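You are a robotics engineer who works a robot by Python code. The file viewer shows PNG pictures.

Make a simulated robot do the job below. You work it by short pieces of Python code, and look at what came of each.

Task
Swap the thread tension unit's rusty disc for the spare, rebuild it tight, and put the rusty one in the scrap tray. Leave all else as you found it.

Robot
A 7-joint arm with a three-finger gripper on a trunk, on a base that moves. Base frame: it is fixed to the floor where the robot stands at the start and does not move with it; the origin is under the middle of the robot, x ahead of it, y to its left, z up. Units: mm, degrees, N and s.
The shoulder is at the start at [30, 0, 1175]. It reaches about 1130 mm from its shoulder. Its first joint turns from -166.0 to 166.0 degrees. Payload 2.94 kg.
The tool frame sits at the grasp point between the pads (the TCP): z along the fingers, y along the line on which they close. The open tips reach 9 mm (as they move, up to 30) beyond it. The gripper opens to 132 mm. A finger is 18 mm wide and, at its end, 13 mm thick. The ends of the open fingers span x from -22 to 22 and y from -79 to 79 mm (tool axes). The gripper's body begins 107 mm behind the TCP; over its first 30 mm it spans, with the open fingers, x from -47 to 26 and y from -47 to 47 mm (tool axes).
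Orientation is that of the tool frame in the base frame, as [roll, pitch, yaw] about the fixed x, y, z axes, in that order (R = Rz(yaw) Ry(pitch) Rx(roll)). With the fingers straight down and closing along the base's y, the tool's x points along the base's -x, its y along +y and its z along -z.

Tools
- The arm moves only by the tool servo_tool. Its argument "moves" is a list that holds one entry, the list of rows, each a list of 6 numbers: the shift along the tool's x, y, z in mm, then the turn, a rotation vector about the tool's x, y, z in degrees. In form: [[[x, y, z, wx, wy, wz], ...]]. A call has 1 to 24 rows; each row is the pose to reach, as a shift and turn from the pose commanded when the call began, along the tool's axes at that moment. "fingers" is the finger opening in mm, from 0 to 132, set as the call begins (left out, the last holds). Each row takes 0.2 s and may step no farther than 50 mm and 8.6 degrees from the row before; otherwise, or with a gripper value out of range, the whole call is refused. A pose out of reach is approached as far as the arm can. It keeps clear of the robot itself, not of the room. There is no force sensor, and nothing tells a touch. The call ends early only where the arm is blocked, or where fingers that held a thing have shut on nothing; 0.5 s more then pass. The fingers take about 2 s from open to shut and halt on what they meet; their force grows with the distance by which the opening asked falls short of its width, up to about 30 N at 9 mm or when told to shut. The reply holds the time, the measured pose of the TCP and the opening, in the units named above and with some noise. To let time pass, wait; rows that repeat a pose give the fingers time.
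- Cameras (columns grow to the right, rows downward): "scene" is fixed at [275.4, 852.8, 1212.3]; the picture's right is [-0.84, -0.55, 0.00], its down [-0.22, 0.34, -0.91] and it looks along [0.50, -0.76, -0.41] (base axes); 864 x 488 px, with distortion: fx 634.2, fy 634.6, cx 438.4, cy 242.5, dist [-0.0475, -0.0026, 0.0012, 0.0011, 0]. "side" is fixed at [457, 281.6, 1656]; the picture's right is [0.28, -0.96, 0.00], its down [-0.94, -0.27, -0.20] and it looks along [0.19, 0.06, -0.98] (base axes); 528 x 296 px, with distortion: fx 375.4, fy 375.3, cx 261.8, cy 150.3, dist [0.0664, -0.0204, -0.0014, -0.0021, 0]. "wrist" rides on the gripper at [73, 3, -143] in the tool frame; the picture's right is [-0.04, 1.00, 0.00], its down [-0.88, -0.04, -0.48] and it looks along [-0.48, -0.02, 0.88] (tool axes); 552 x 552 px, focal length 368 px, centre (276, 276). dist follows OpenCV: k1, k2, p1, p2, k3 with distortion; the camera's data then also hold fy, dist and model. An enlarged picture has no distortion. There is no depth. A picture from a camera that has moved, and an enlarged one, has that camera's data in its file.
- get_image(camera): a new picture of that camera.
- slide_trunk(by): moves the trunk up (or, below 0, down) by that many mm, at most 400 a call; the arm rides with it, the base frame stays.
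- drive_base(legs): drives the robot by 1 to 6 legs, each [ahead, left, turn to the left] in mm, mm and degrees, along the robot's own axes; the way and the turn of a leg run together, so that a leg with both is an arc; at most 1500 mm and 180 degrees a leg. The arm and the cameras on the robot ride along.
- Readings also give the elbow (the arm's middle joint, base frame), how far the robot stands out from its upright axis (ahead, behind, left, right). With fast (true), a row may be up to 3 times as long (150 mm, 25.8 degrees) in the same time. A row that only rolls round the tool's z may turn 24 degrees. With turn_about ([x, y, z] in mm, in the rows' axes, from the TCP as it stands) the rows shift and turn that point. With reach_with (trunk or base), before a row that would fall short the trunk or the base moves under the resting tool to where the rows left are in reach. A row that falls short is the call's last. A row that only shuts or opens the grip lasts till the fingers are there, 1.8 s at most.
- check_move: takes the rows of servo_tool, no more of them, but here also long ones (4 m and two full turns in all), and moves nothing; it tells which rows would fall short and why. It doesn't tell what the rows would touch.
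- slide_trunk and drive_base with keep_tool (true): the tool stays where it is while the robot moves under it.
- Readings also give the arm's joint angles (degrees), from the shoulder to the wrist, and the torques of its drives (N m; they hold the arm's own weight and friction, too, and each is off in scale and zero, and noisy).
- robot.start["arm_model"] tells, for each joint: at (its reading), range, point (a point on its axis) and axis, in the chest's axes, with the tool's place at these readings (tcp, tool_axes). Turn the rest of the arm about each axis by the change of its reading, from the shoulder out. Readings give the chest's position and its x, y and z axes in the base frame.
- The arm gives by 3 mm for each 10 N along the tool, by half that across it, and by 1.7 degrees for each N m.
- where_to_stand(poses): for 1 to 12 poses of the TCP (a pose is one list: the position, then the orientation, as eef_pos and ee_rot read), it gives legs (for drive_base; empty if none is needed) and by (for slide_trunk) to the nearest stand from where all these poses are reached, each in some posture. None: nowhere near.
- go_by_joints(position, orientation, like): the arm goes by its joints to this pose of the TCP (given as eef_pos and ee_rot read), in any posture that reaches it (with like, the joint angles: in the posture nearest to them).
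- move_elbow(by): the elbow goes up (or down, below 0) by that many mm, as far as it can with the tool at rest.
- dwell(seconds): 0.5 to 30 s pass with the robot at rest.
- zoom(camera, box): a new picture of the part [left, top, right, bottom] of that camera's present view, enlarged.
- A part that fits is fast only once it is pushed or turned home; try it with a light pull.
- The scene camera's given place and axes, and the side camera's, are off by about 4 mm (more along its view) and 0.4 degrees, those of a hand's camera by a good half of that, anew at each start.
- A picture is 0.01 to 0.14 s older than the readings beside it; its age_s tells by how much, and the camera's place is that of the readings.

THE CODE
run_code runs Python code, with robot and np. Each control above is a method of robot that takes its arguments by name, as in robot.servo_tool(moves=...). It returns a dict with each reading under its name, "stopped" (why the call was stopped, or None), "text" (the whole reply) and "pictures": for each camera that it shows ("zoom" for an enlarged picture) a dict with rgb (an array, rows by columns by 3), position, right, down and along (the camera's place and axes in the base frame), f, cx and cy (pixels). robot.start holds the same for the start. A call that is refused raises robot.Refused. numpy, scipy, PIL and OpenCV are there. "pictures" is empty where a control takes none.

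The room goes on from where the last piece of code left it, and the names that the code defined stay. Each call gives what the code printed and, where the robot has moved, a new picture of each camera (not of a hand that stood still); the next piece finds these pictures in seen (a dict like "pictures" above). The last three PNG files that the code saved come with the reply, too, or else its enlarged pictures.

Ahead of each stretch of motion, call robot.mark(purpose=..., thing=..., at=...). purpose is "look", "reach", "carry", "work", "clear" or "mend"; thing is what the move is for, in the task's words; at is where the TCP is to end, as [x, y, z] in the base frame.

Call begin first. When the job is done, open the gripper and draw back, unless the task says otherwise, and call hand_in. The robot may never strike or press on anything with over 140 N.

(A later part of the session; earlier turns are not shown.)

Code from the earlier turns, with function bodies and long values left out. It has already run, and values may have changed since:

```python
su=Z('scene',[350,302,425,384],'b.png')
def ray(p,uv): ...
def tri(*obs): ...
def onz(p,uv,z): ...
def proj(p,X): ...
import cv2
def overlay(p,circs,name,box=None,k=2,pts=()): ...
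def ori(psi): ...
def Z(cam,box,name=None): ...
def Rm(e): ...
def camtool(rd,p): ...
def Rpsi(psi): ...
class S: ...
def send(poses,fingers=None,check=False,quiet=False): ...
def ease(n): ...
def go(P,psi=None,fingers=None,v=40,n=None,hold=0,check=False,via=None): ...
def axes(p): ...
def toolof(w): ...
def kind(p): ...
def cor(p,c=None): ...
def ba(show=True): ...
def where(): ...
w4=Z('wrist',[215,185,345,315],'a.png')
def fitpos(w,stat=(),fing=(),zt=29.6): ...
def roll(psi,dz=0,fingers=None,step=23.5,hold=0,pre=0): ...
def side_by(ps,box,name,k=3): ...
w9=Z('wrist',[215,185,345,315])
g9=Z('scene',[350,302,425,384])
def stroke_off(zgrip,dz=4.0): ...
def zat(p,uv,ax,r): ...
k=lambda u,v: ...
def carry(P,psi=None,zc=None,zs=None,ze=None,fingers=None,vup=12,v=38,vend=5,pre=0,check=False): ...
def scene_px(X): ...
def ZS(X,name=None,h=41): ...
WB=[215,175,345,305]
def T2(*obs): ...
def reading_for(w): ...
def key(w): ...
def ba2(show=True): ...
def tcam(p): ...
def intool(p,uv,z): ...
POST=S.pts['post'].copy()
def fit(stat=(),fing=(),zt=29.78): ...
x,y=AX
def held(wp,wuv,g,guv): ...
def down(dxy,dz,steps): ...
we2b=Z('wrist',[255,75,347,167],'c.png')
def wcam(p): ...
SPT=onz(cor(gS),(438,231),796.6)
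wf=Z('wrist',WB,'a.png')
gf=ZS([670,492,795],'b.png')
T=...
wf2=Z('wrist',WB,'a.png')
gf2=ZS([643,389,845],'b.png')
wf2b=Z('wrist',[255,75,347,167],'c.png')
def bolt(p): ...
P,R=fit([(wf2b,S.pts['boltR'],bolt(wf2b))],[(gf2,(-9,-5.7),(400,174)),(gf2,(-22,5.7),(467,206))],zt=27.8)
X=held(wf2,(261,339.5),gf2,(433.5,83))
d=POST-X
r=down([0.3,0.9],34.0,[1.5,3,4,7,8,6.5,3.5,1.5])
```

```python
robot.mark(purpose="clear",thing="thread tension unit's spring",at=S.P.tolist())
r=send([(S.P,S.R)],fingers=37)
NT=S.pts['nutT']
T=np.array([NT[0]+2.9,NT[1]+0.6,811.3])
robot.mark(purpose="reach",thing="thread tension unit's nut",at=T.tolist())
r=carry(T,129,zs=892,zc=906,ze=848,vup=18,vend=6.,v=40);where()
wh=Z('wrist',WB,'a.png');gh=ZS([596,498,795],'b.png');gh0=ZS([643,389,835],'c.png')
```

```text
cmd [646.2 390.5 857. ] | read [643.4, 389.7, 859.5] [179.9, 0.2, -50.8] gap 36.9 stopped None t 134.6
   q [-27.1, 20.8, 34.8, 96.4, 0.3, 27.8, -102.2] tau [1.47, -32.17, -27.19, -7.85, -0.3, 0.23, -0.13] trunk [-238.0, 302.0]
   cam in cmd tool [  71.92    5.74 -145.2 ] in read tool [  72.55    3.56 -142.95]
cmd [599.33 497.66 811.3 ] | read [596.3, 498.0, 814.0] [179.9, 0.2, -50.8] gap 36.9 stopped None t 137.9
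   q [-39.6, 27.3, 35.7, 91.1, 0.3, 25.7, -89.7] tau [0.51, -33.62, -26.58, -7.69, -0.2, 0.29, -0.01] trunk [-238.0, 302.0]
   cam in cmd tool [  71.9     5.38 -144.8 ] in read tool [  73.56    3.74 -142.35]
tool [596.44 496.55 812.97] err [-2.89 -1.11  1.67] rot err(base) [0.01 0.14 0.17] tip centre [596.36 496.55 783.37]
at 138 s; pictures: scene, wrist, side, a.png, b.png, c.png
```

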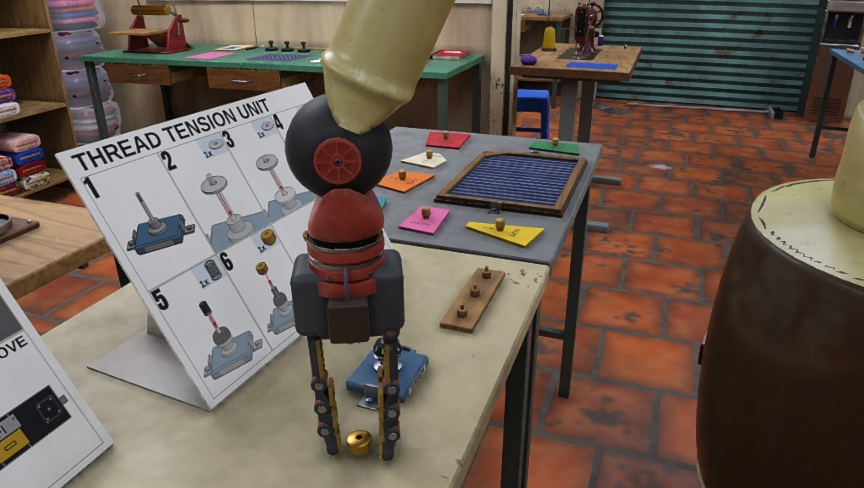

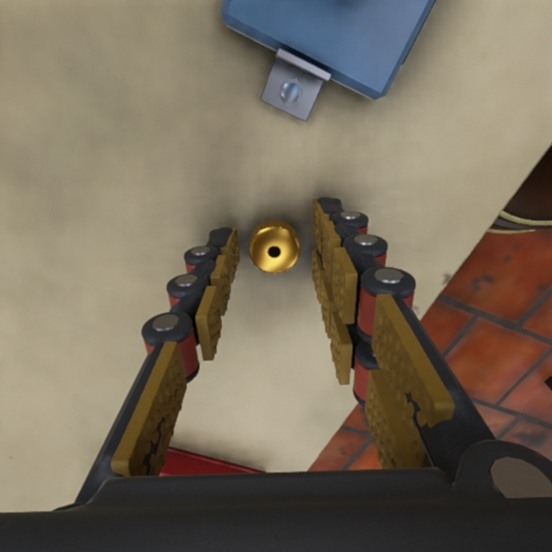

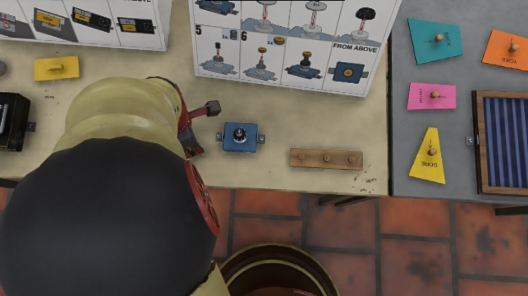

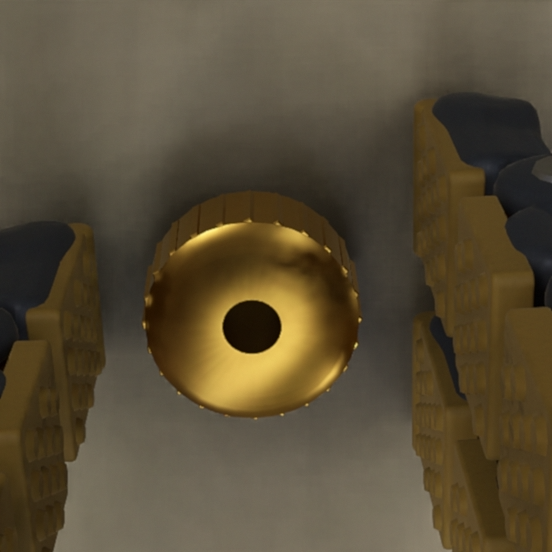

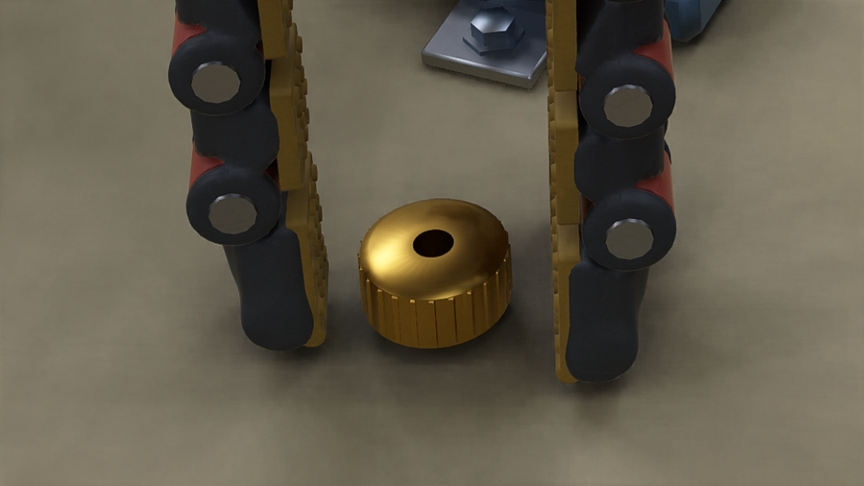

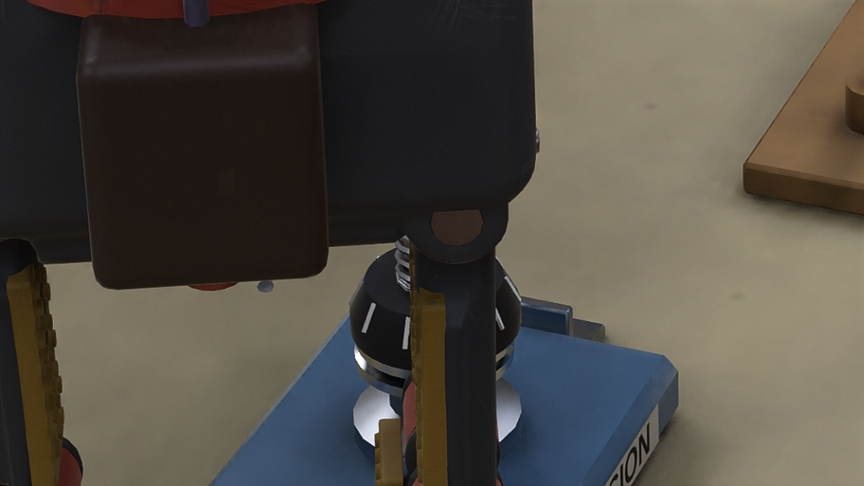

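```python
T=S.P+S.R@[0,-.7,0]
r=go(T,fingers=12,n=1,hold=3)
wh1=Z('wrist',WB);gh1=ZS([596,498,795],'c.png')
if 21<r['finger_gap']<25 and not r['stopped']:
    T=np.array([645.6,389.2,892.5])
    robot.mark(purpose="carry",thing="thread tension unit's nut",at=[645.6,389.2,880])
    r=carry(T,192,zs=835,zc=914,ze=900,vup=13,vend=8.,v=32);where()
wh2=Z('wrist',WB,'a.png');gh2=ZS([643,389,845],'b.png');wh2b=Z('wrist',[180,110,380,310],'c.png')
```

```text
cmd [599.87 498.1  811.3 ] | read [596.3, 498.4, 814.0] [179.8, 0.2, -50.8] gap 22.4 stopped None t 139.7
   q [-39.7, 27.3, 35.6, 91.0, 0.3, 25.9, -89.6] tau [2.19, -34.8, -27.26, -7.77, -0.19, 0.21, -0.05] trunk [-238.0, 302.0]
   cam in cmd tool [  71.64    5.61 -144.9 ] in read tool [  73.61    3.77 -142.45]
cmd [645.6 389.2 892.5] | read [643.8, 389.6, 894.1] [179.9, -0.2, 12.1] gap 22.4 stopped None t 142.7
   q [-27.2, 17.0, 34.0, 97.5, -0.2, 31.1, -164.5] tau [0.76, -32.75, -26.23, -9.71, -0.18, 0.09, -0.1] trunk [-238.0, 302.0]
   cam in cmd tool [  71.1     1.72 -145.  ] in read tool [  73.27    2.86 -143.14]
tool [644.35 389.87 894.03] err [-1.25  0.67  1.53] rot err(base) [-0.06 -0.19  0.02] tip centre [644.44 389.84 864.43]
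at 143 s; pictures: scene, wrist, side, a.png, b.png, c.png
```

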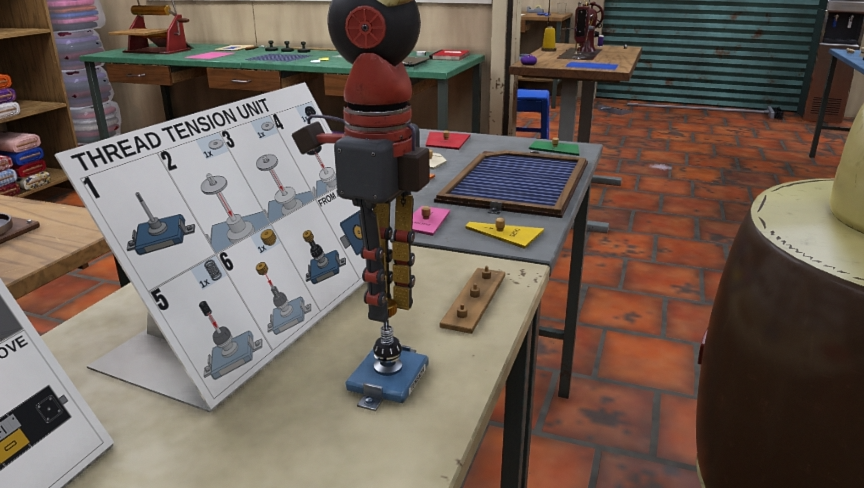

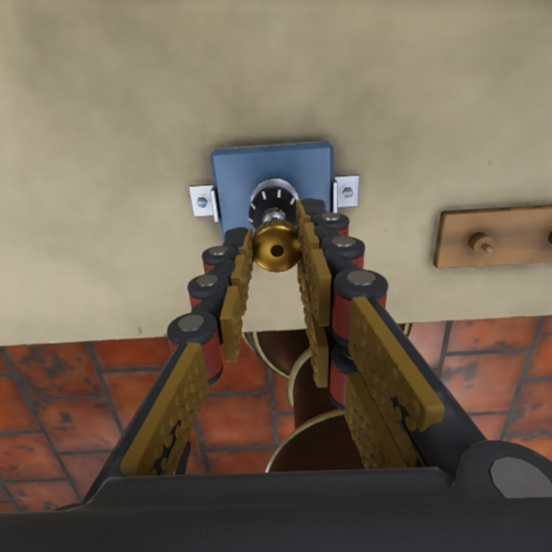

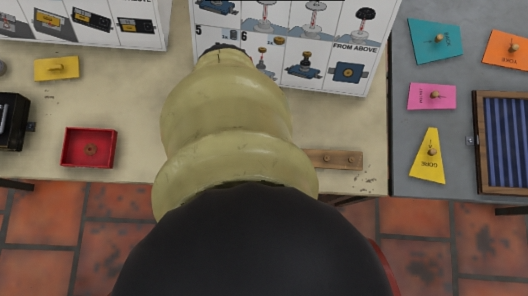

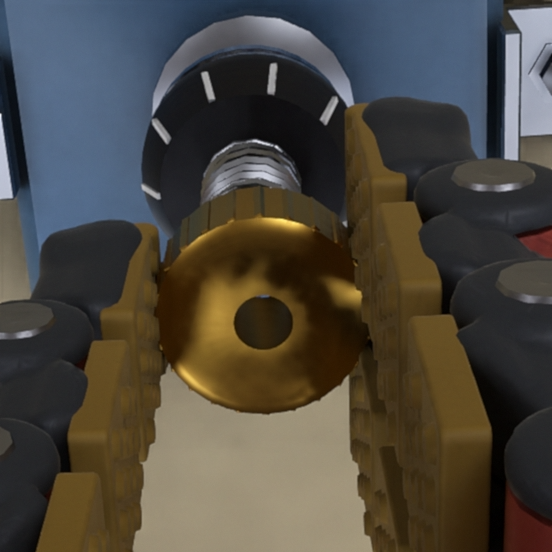

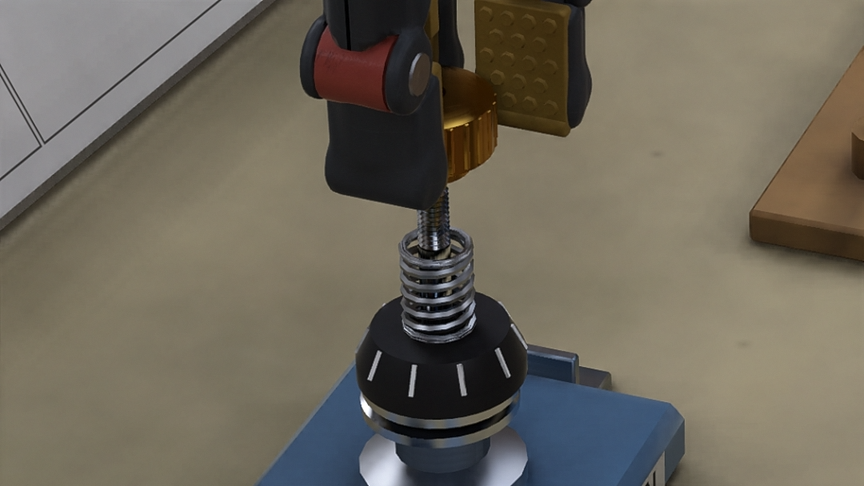

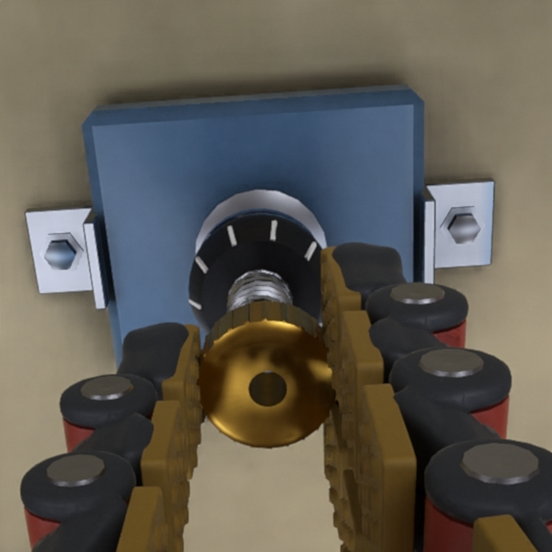

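```python
P,R=fit([(wh2b,S.pts['boltL'],(60.5,255.5)),(wh2b,S.pts['boltR'],(464,228.5))],[(gh2,(-22,11.3),(568,136))],zt=29.1)
nt=intool(wh2,(263.5,322),19.0);X=P+R@nt;d=POST-X;print(nt,X,d)
overlay(wcam(wh2),[(x,y,797.4,16),(X[0],X[1],X[2]-1.5,12.4),(X[0],X[1],X[2]-10.5,12.4)],'a.png',[100,0,420,430],2.5)
overlay(cor(gh2),[(X[0],X[1],X[2]-1.5,12.4),(X[0],X[1],X[2]-10.5,12.4),(X[0],X[1],X[2],3.3)],'b.png',[330,40,580,260],4,pts=[POST])
```

```text
tool [642.64 388.71 895.56] minus cmd [-2.96 -0.49  3.06] tips z 866.46 res [-2.61 -1.86  2.73 -0.28  0.38  0.97 -2.2   1.49  2.71 -0.65 -0.36 -1.26]
  in tool [ -1.13 -51.41 109.18]
  in tool [  1.34  50.93 109.74]
[ 0.53  0.95 19.  ] [643.41 387.87 876.57] [ -0.31   0.88 -19.32]
at 143 s; pictures: a.png, b.png
```

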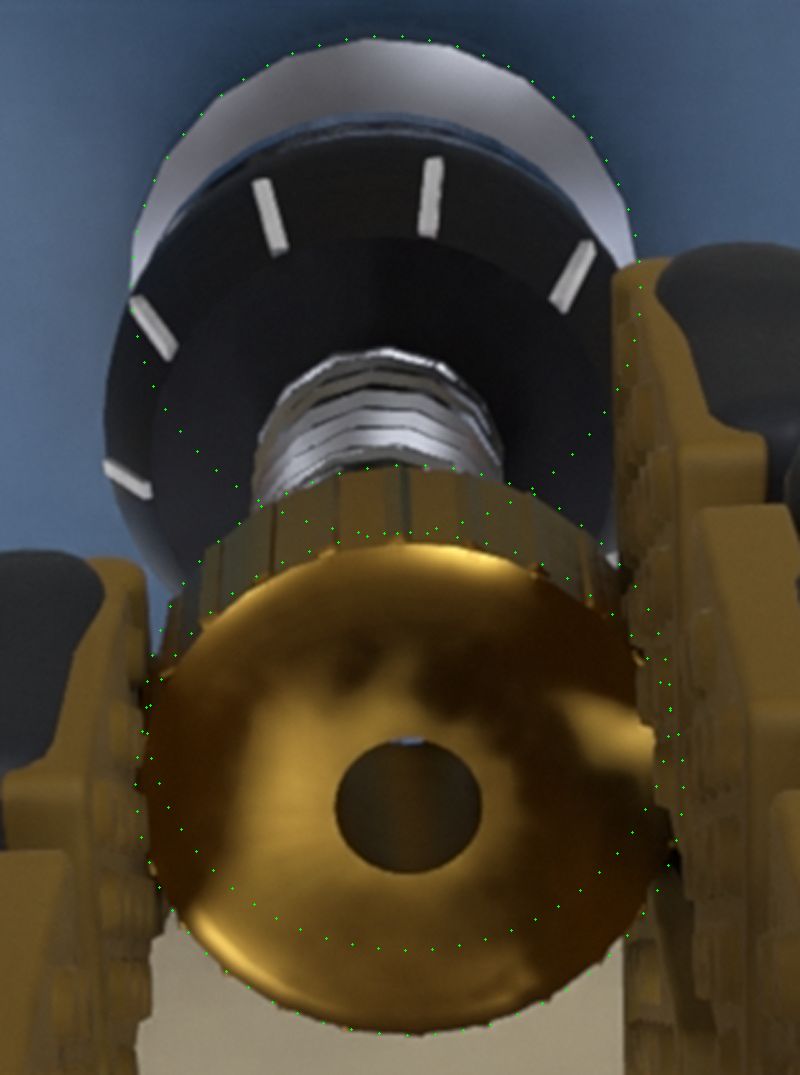

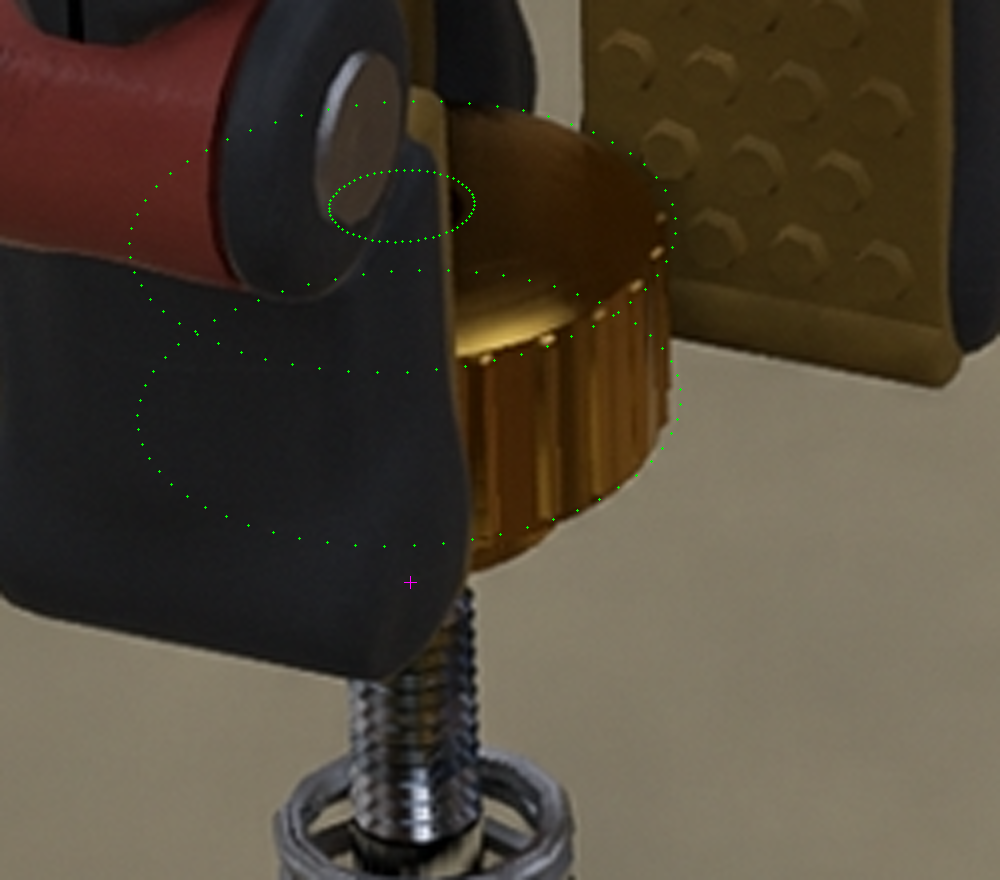

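```python
r=down([-0.35,0.75],14.2,[1.2,2.5,3,3,2.7,1.8]);where()
wh3=Z('wrist',[215,185,345,315]);gh3=Z('scene',[350,302,425,384])
side_by([g9,gh3],[340,0,520,270],'a.png',3)
side_by([w9,wh3],[200,100,320,330],'b.png',3)
```

```text
cmd [645.25 389.95 878.3 ] | read [643.6, 389.6, 880.5] [179.9, -0.2, 12.0] gap 22.4 stopped None t 144.1
   q [-27.4, 18.3, 34.5, 97.0, -0.3, 29.9, -164.2] tau [0.39, -30.87, -25.91, -8.42, -0.05, -0.33, -0.14] trunk [-238.0, 302.0]
   cam in cmd tool [  69.33    1.6  -147.2 ] in read tool [  71.52    1.85 -144.75]
tool [641.96 390.38 882.17] err [-3.29  0.43  3.87] rot err(base) [-0.1  -0.08 -0.07] tip centre [642.   390.33 852.57]
at 144 s; pictures: scene, wrist, side, a.png, b.png
```

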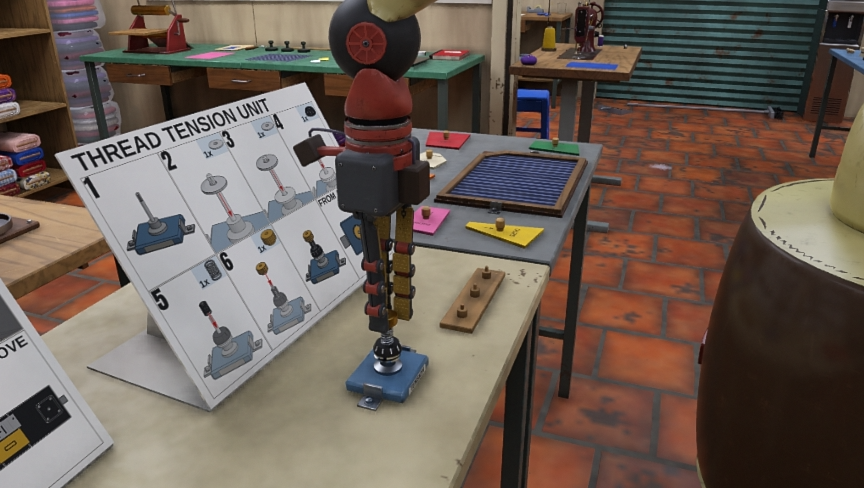

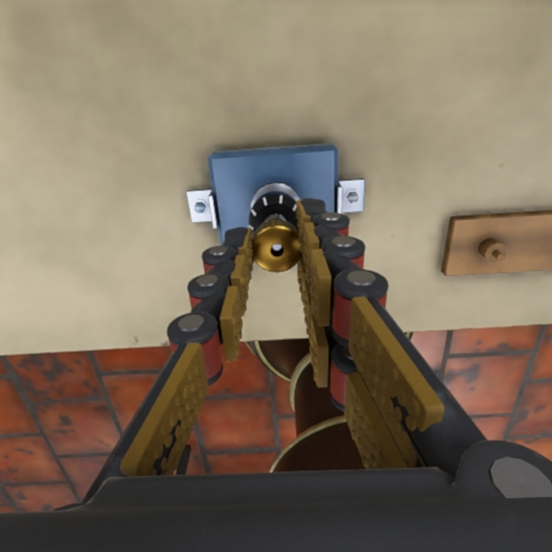

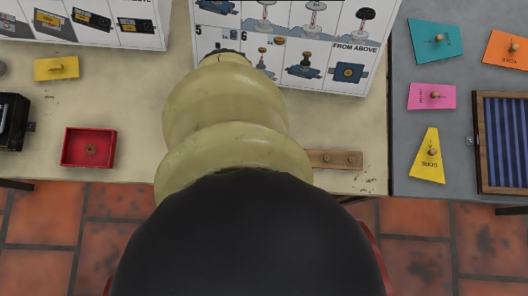

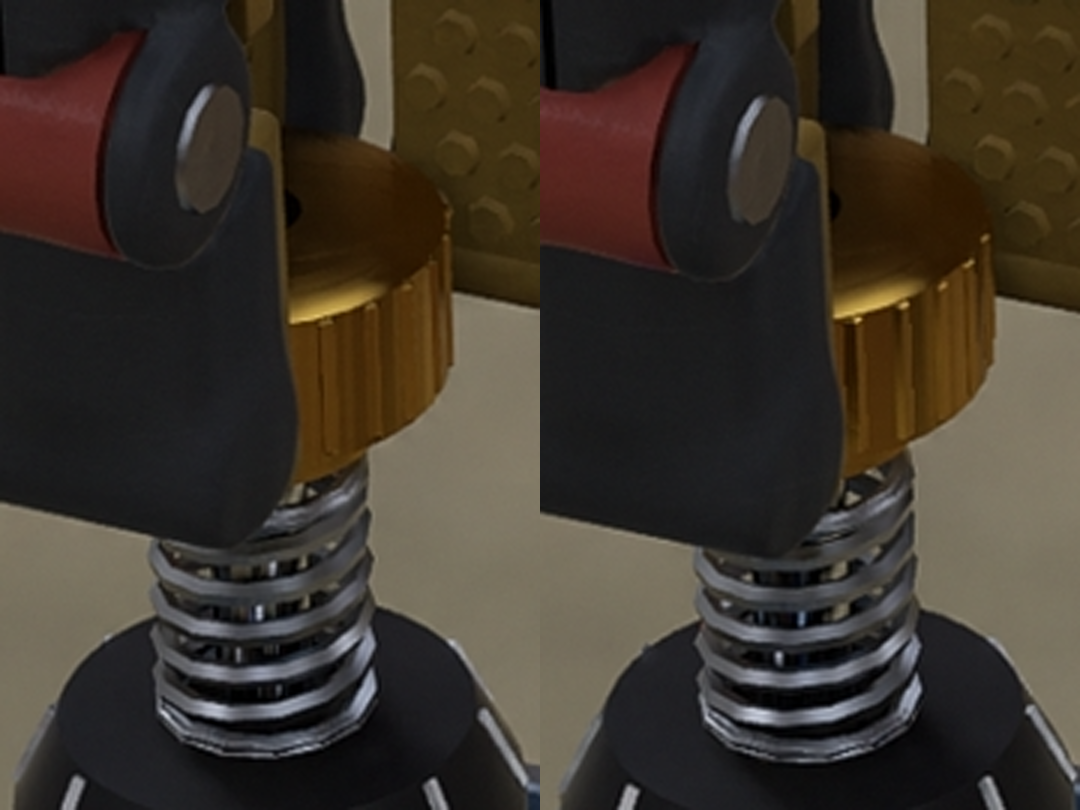

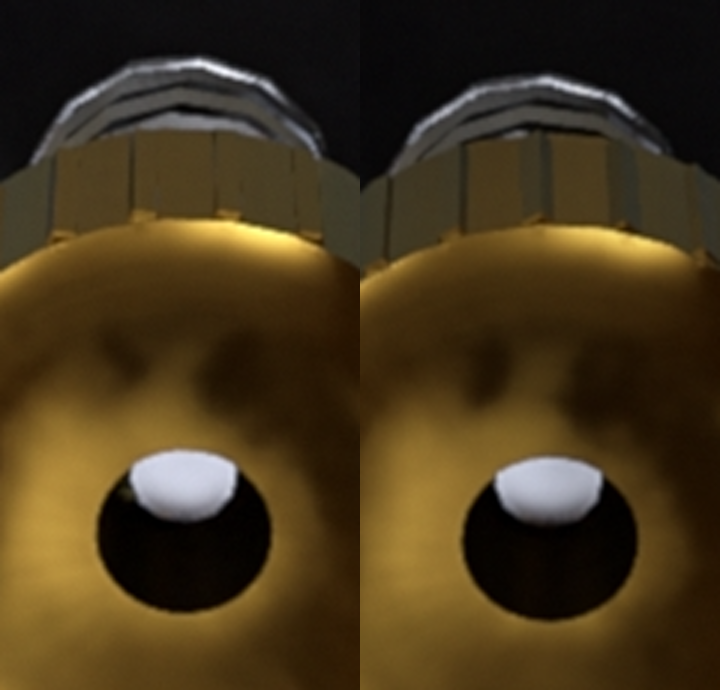

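```python
def roll2(psi,dz=0,off=(0,0),step=23.5,slow_end=False):
    d=psi-S.psi;n=int(np.ceil(1.25*abs(d)/step));o=np.array([off[0],off[1],0.]);C=S.P+S.R@o
    try: r=send([(C-Rpsi(S.psi+e*d)@o+[0,0,dz*e],Rpsi(S.psi+e*d)) for e in ease(n)]);S.psi=psi
    except robot.Refused as ex:
        print('refused',ex);r=roll(psi,dz)
    return r
robot.mark(purpose="work",thing="thread tension unit's nut",at=(S.P+[0,0,-1.6]).tolist())
r=roll2(-136,dz=-1.6,off=(0.35,0.8));where()
wh4=Z('wrist',[215,185,345,315]);gh4=Z('scene',[350,302,425,384],'c.png')
side_by([w4,wh3,wh4],[200,100,320,330],'b.png',3)
```

```text
cmd [644.95 389.57 876.7 ] | read [643.4, 390.0, 880.6] [-179.9, 0.0, 44.1] gap 22.4 stopped None t 148.1
   q [-27.1, 18.0, 35.3, 96.4, 0.5, 30.0, 162.7] tau [1.19, -28.85, -23.0, -6.6, -0.25, -0.13, -0.25] trunk [-238.0, 302.0]
   cam in cmd tool [  69.81    1.63 -148.5 ] in read tool [  70.63    2.88 -144.61]
tool [642.03 389.01 881.8 ] err [-2.92 -0.57  5.1 ] rot err(base) [0.2  0.02 0.05] tip centre [642.02 389.11 852.2 ]
at 148 s; pictures: scene, wrist, side, c.png, b.png
```

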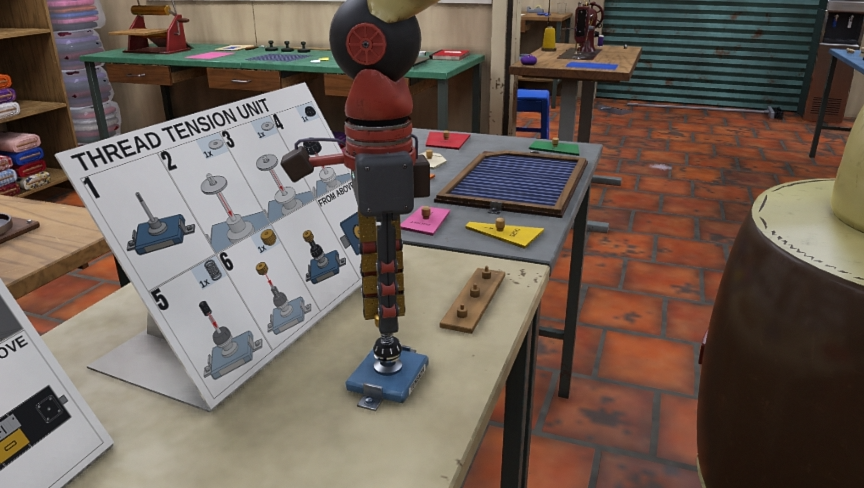

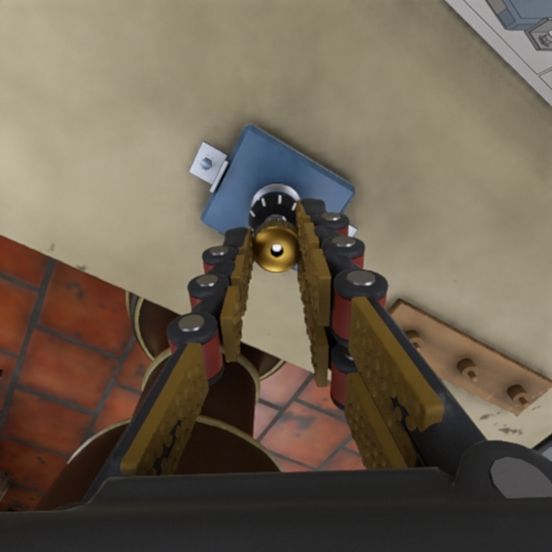

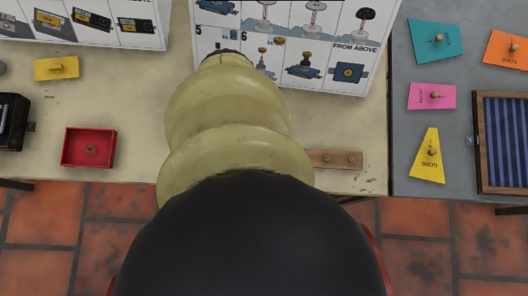

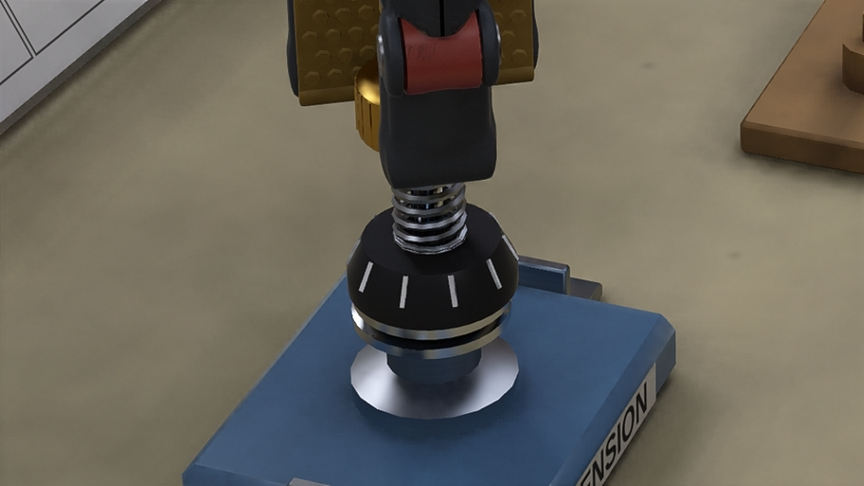

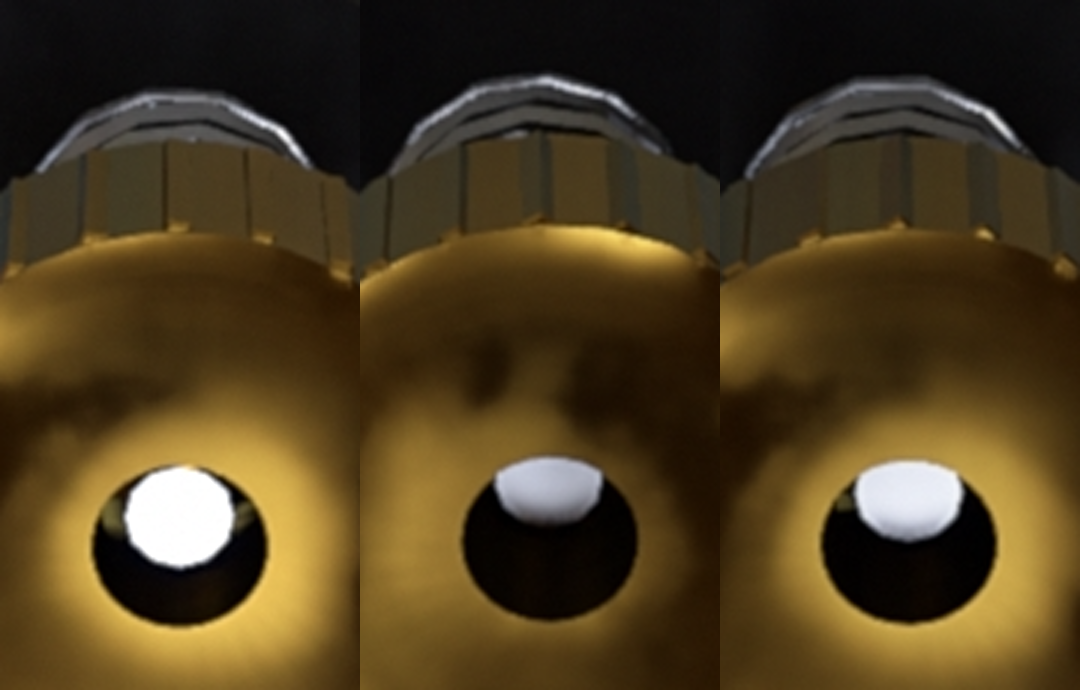

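```python
CEN=np.array([645.7,389.3])
def regrip(zgrip,psi0=192):
    robot.mark(purpose="reach",thing="thread tension unit's nut",at=[CEN[0],CEN[1],zgrip])
    d=psi0-S.psi;n=int(np.ceil(1.25*abs(d)/23.5));A=S.P.copy();B=np.r_[CEN,zgrip]-Rpsi(psi0)@[0,.5,0]
    r=send([(A,S.R)]+[(A+(B-A)*e,Rpsi(S.psi+e*d)) for e in ease(n)],fingers=34);S.psi=psi0
    S.wopen=Z('wrist',[215,185,345,315]);S.gopen=Z('scene',[350,302,425,384])
    r=send([(S.P,S.R)],fingers=12);S.wgrip=Z('wrist',[215,185,345,315])
    return (not r['stopped']) and 20<r['finger_gap']<25
if regrip(878.4):
    robot.mark(purpose="work",thing="thread tension unit's nut",at=(S.P+[0,0,-1.]).tolist())
    r=roll2(-136,dz=-1.0,off=(0.1,0.55));where()
wh5=Z('wrist',[215,185,345,315]);gh5=Z('scene',[350,302,425,384],'c.png')
side_by([w4,S.wopen,S.wgrip,wh5],[200,100,320,330],'b.png',3)
```

```text
cmd [645.6  389.79 878.4 ] | read [642.9, 389.4, 879.8] [-179.9, 0.2, 11.9] gap 34.1 stopped None t 152.7
   q [-27.2, 17.4, 36.6, 95.5, 0.4, 30.3, -165.1] tau [1.44, -32.14, -27.03, -7.99, -0.26, 0.04, -0.09] trunk [-238.0, 302.0]
   cam in cmd tool [  70.18    1.72 -144.4 ] in read tool [  72.4     1.52 -143.26]
cmd [645.6  389.79 878.4 ] | read [643.4, 388.9, 879.9] [-179.9, 0.2, 11.8] gap 22.6 stopped None t 153.8
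   q [-27.1, 18.6, 34.4, 96.9, 0.4, 30.0, -165.0] tau [1.62, -33.69, -27.34, -8.6, -0.09, 0.02, -0.26] trunk [-238.0, 302.0]
   cam in cmd tool [  70.69    3.16 -144.7 ] in read tool [  72.53    2.24 -143.46]
cmd [645.35 389.6  877.4 ] | read [642.9, 388.9, 878.2] [180.0, -0.1, 43.9] gap 22.6 stopped None t 158.1
   q [-27.1, 18.8, 34.0, 97.5, 0.3, 29.3, 163.1] tau [3.05, -33.19, -29.3, -9.22, -0.68, -0.25, -0.18] trunk [-238.0, 302.0]
   cam in cmd tool [  70.42    0.85 -143.8 ] in read tool [  72.92    1.93 -142.87]
tool [642.22 389.99 877.85] err [-3.14  0.39  0.45] rot err(base) [ 0.09 -0.02 -0.23] tip centre [642.23 390.03 848.25]
at 158 s; pictures: scene, wrist, side, c.png, b.png
```

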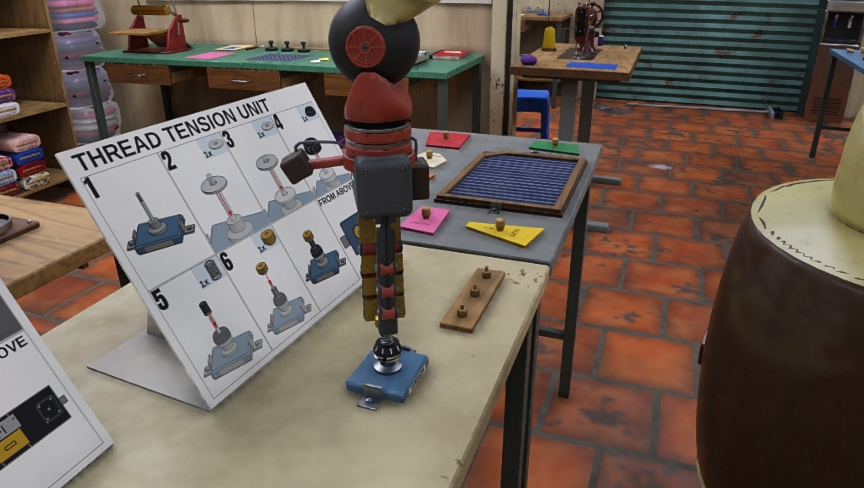

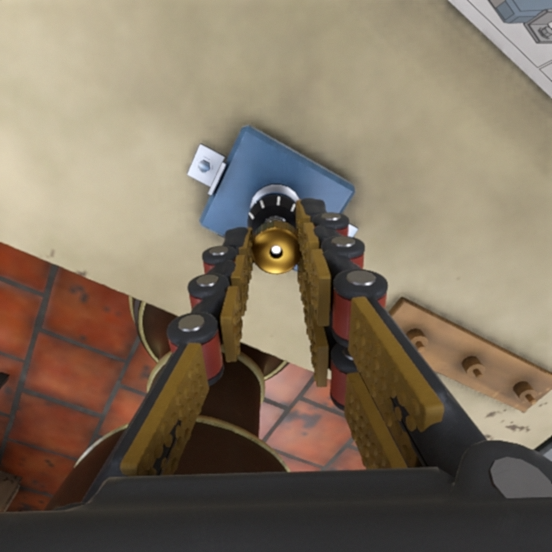

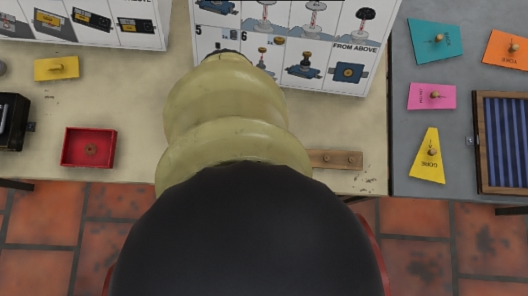

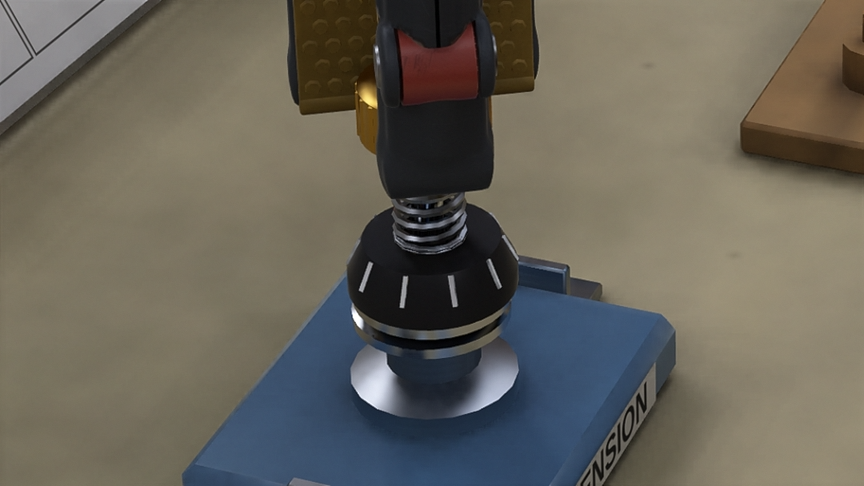

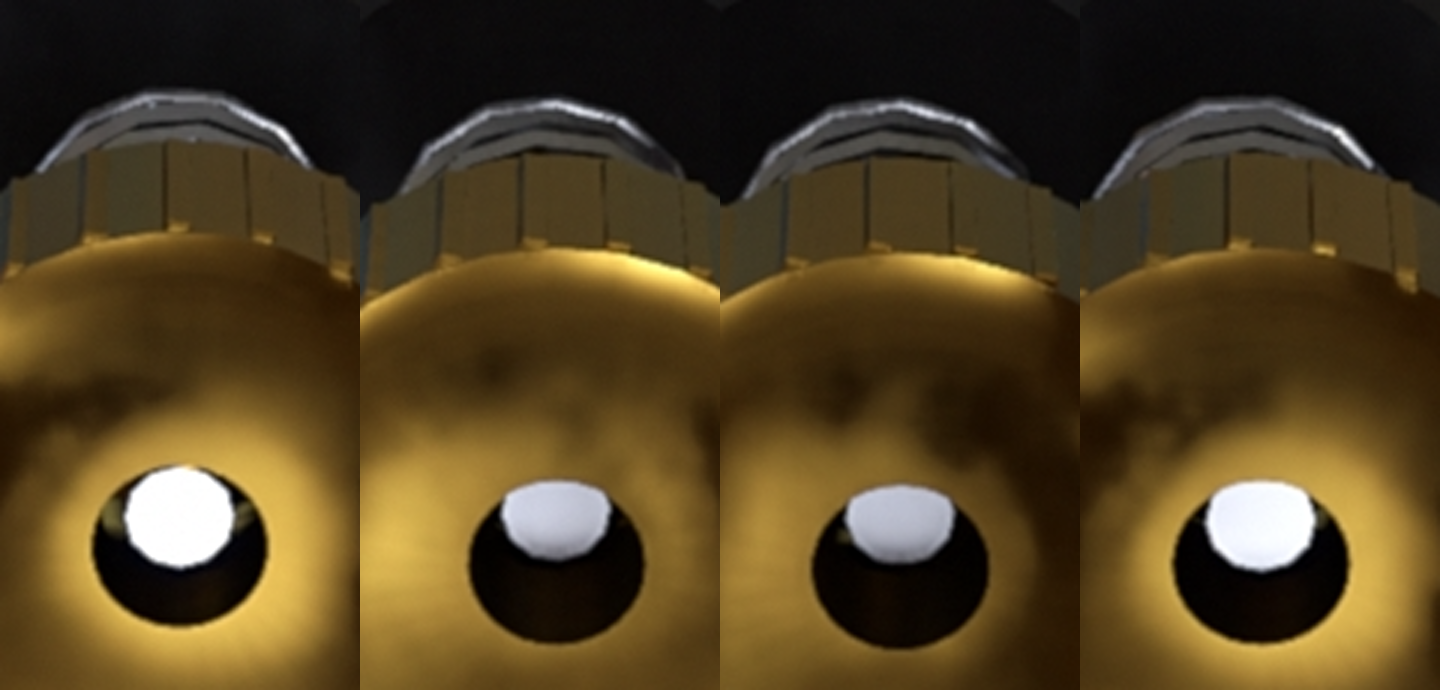

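```python
if regrip(877.9):
    robot.mark(purpose="work",thing="thread tension unit's nut",at=(S.P+[0,0,-1.]).tolist())
    r=roll2(-136,dz=-1.0,off=(0.1,0.55));where()
wh6=Z('wrist',[215,185,345,315]);gh6=Z('scene',[350,302,425,384])
side_by([w4,S.wopen,S.wgrip,wh6],[200,100,320,330],'b.png',3)
side_by([su,gh6],[340,30,520,270],'a.png',3.5)
```

```text
cmd [645.6  389.79 877.9 ] | read [644.1, 390.4, 880.2] [180.0, 0.1, 12.1] gap 34.3 stopped None t 162.9
   q [-27.3, 18.1, 35.3, 96.3, 0.1, 30.1, -164.8] tau [1.01, -31.56, -27.45, -8.94, -0.38, 0.22, -0.11] trunk [-238.0, 302.0]
   cam in cmd tool [  71.43    2.09 -144.  ] in read tool [  72.51    3.12 -141.83]
cmd [645.6  389.79 877.9 ] | read [642.6, 388.7, 880.2] [179.9, 0.2, 12.1] gap 22.4 stopped None t 164.0
   q [-27.3, 18.1, 35.3, 96.4, -0.2, 30.2, -164.6] tau [-1.45, -31.7, -27.7, -8.33, 0.36, 0.04, -0.07] trunk [-238.0, 302.0]
   cam in cmd tool [  70.13    2.42 -144.8 ] in read tool [  72.79    2.36 -142.75]
cmd [645.35 389.6  876.9 ] | read [643.1, 388.1, 878.5] [-179.9, -0.1, 43.8] gap 22.4 stopped None t 168.1
   q [-27.1, 17.7, 36.0, 96.0, 0.2, 30.0, 163.3] tau [-0.37, -30.5, -26.5, -8.56, 0.15, 0.01, -0.1] trunk [-238.0, 302.0]
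   cam in cmd tool [  69.17    2.57 -145.2 ] in read tool [  72.1     2.56 -143.48]
tool [642.17 387.77 878.92] err [-3.19 -1.83  2.02] rot err(base) [-0.    0.08 -0.34] tip centre [642.13 387.77 849.32]
at 168 s; pictures: scene, wrist, side, b.png, a.png
```

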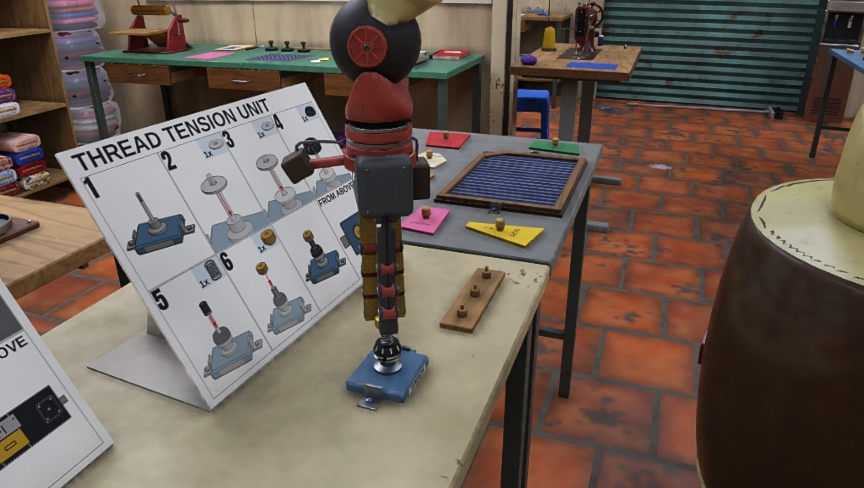

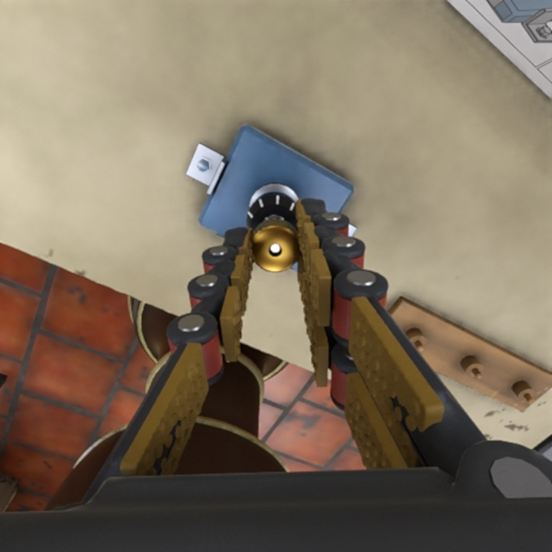

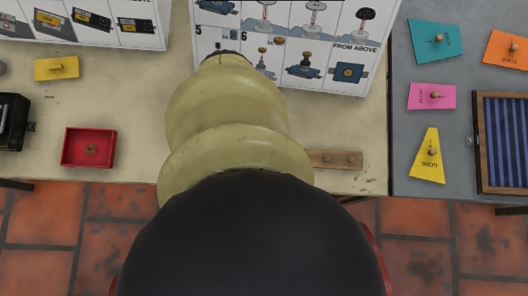

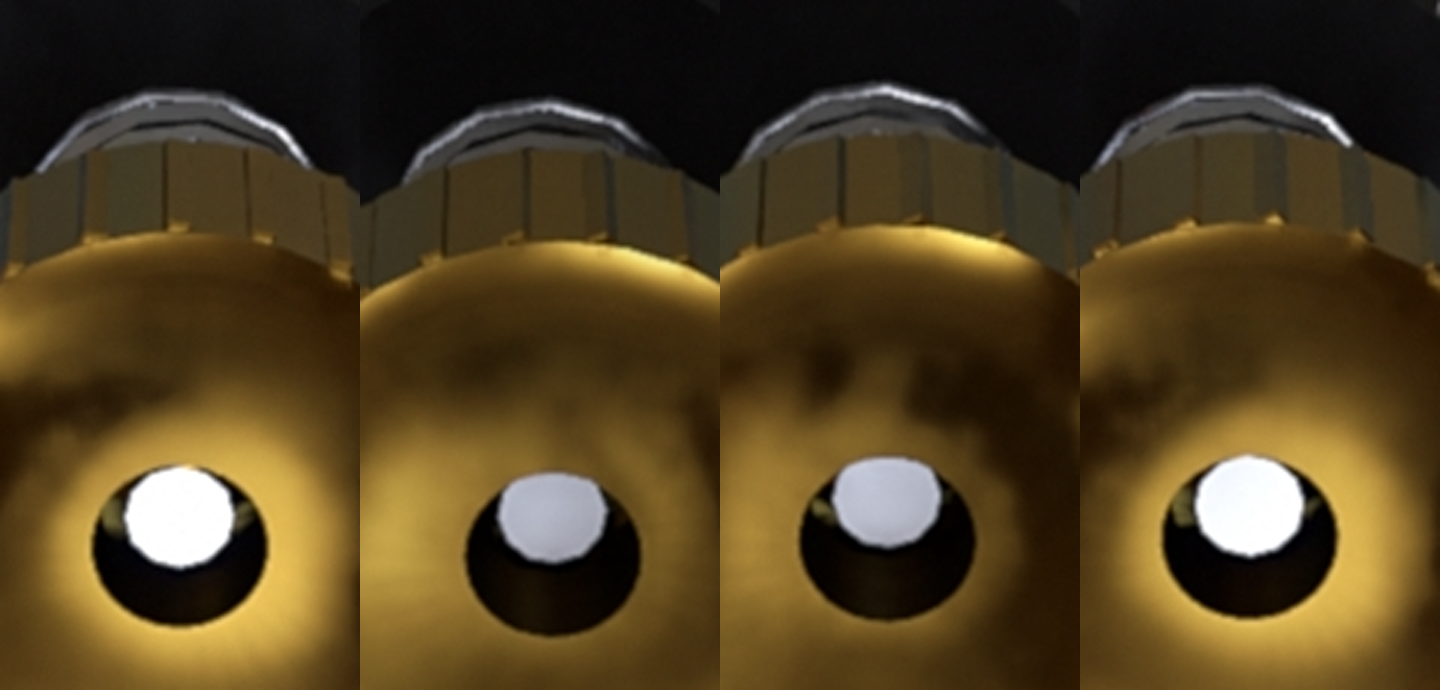

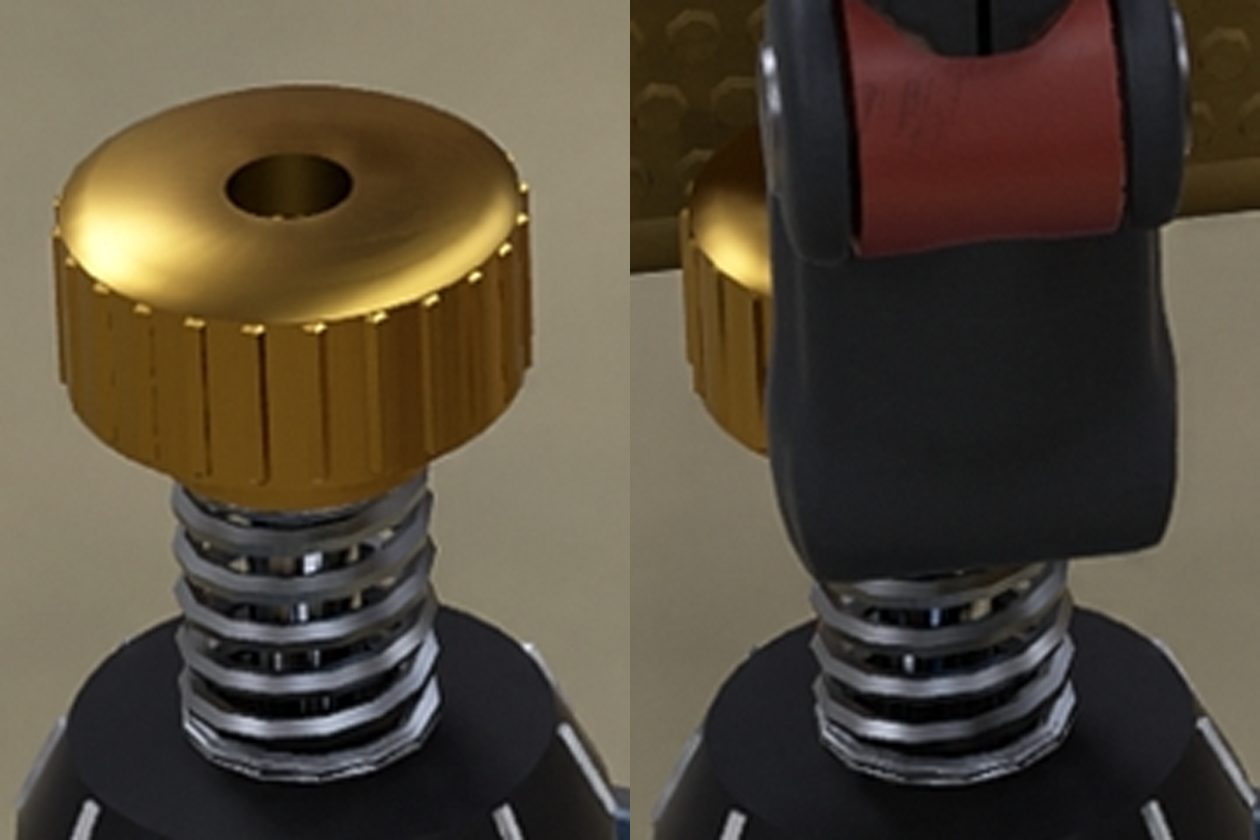

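```python
if regrip(877.2,50):
    robot.mark(purpose="work",thing="thread tension unit's nut",at=(S.P+[0,0,-.3]).tolist())
    r=roll2(-51,dz=-0.3,off=(0.1,0.55),step=18);where()
wh7=Z('wrist',[215,185,345,315]);gh7=Z('scene',[350,302,425,384])
side_by([w4,S.wopen,S.wgrip,wh7],[200,100,320,330],'b.png',3)
side_by([su,gh7],[340,30,520,270],'a.png',3.5)
```

```text
cmd [646.08 388.98 877.2 ] | read [643.5, 387.9, 879.0] [180.0, -0.1, -130.0] gap 33.8 stopped None t 171.3
   q [-27.1, 18.3, 34.8, 96.8, 0.2, 29.7, -23.0] tau [1.1, -32.34, -26.03, -7.85, -0.31, 0.07, -0.08] trunk [-238.0, 302.0]
   cam in cmd tool [  76.98    4.18 -144.9 ] in read tool [  74.74    2.9  -142.97]
cmd [646.08 388.98 877.2 ] | read [644.4, 388.6, 878.9] [-179.9, -0.2, -130.0] gap 22.2 stopped None t 172.3
   q [-27.1, 18.4, 34.8, 96.8, 0.1, 29.8, -22.8] tau [0.83, -32.33, -26.23, -8.15, 0.05, 0.25, -0.1] trunk [-238.0, 302.0]
   cam in cmd tool [  76.03    5.24 -145.7 ] in read tool [  75.16    3.94 -143.75]
cmd [645.23 388.83 876.9 ] | read [644.0, 388.9, 878.6] [-180.0, -0.1, 128.9] gap 22.2 stopped None t 174.3
   q [-27.0, 18.1, 35.1, 96.7, 0.4, 29.7, 77.9] tau [3.78, -32.12, -26.36, -6.99, -0.74, 0.49, -0.16] trunk [-238.0, 302.0]
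   cam in cmd tool [  74.34    1.1  -145.4 ] in read tool [  73.77    1.89 -143.57]
tool [642.46 389.24 878.89] err [-2.77  0.41  1.99] rot err(base) [ 0.13  0.03 -0.18] tip centre [642.44 389.31 849.29]
at 174 s; pictures: scene, wrist, side, b.png, a.png
```

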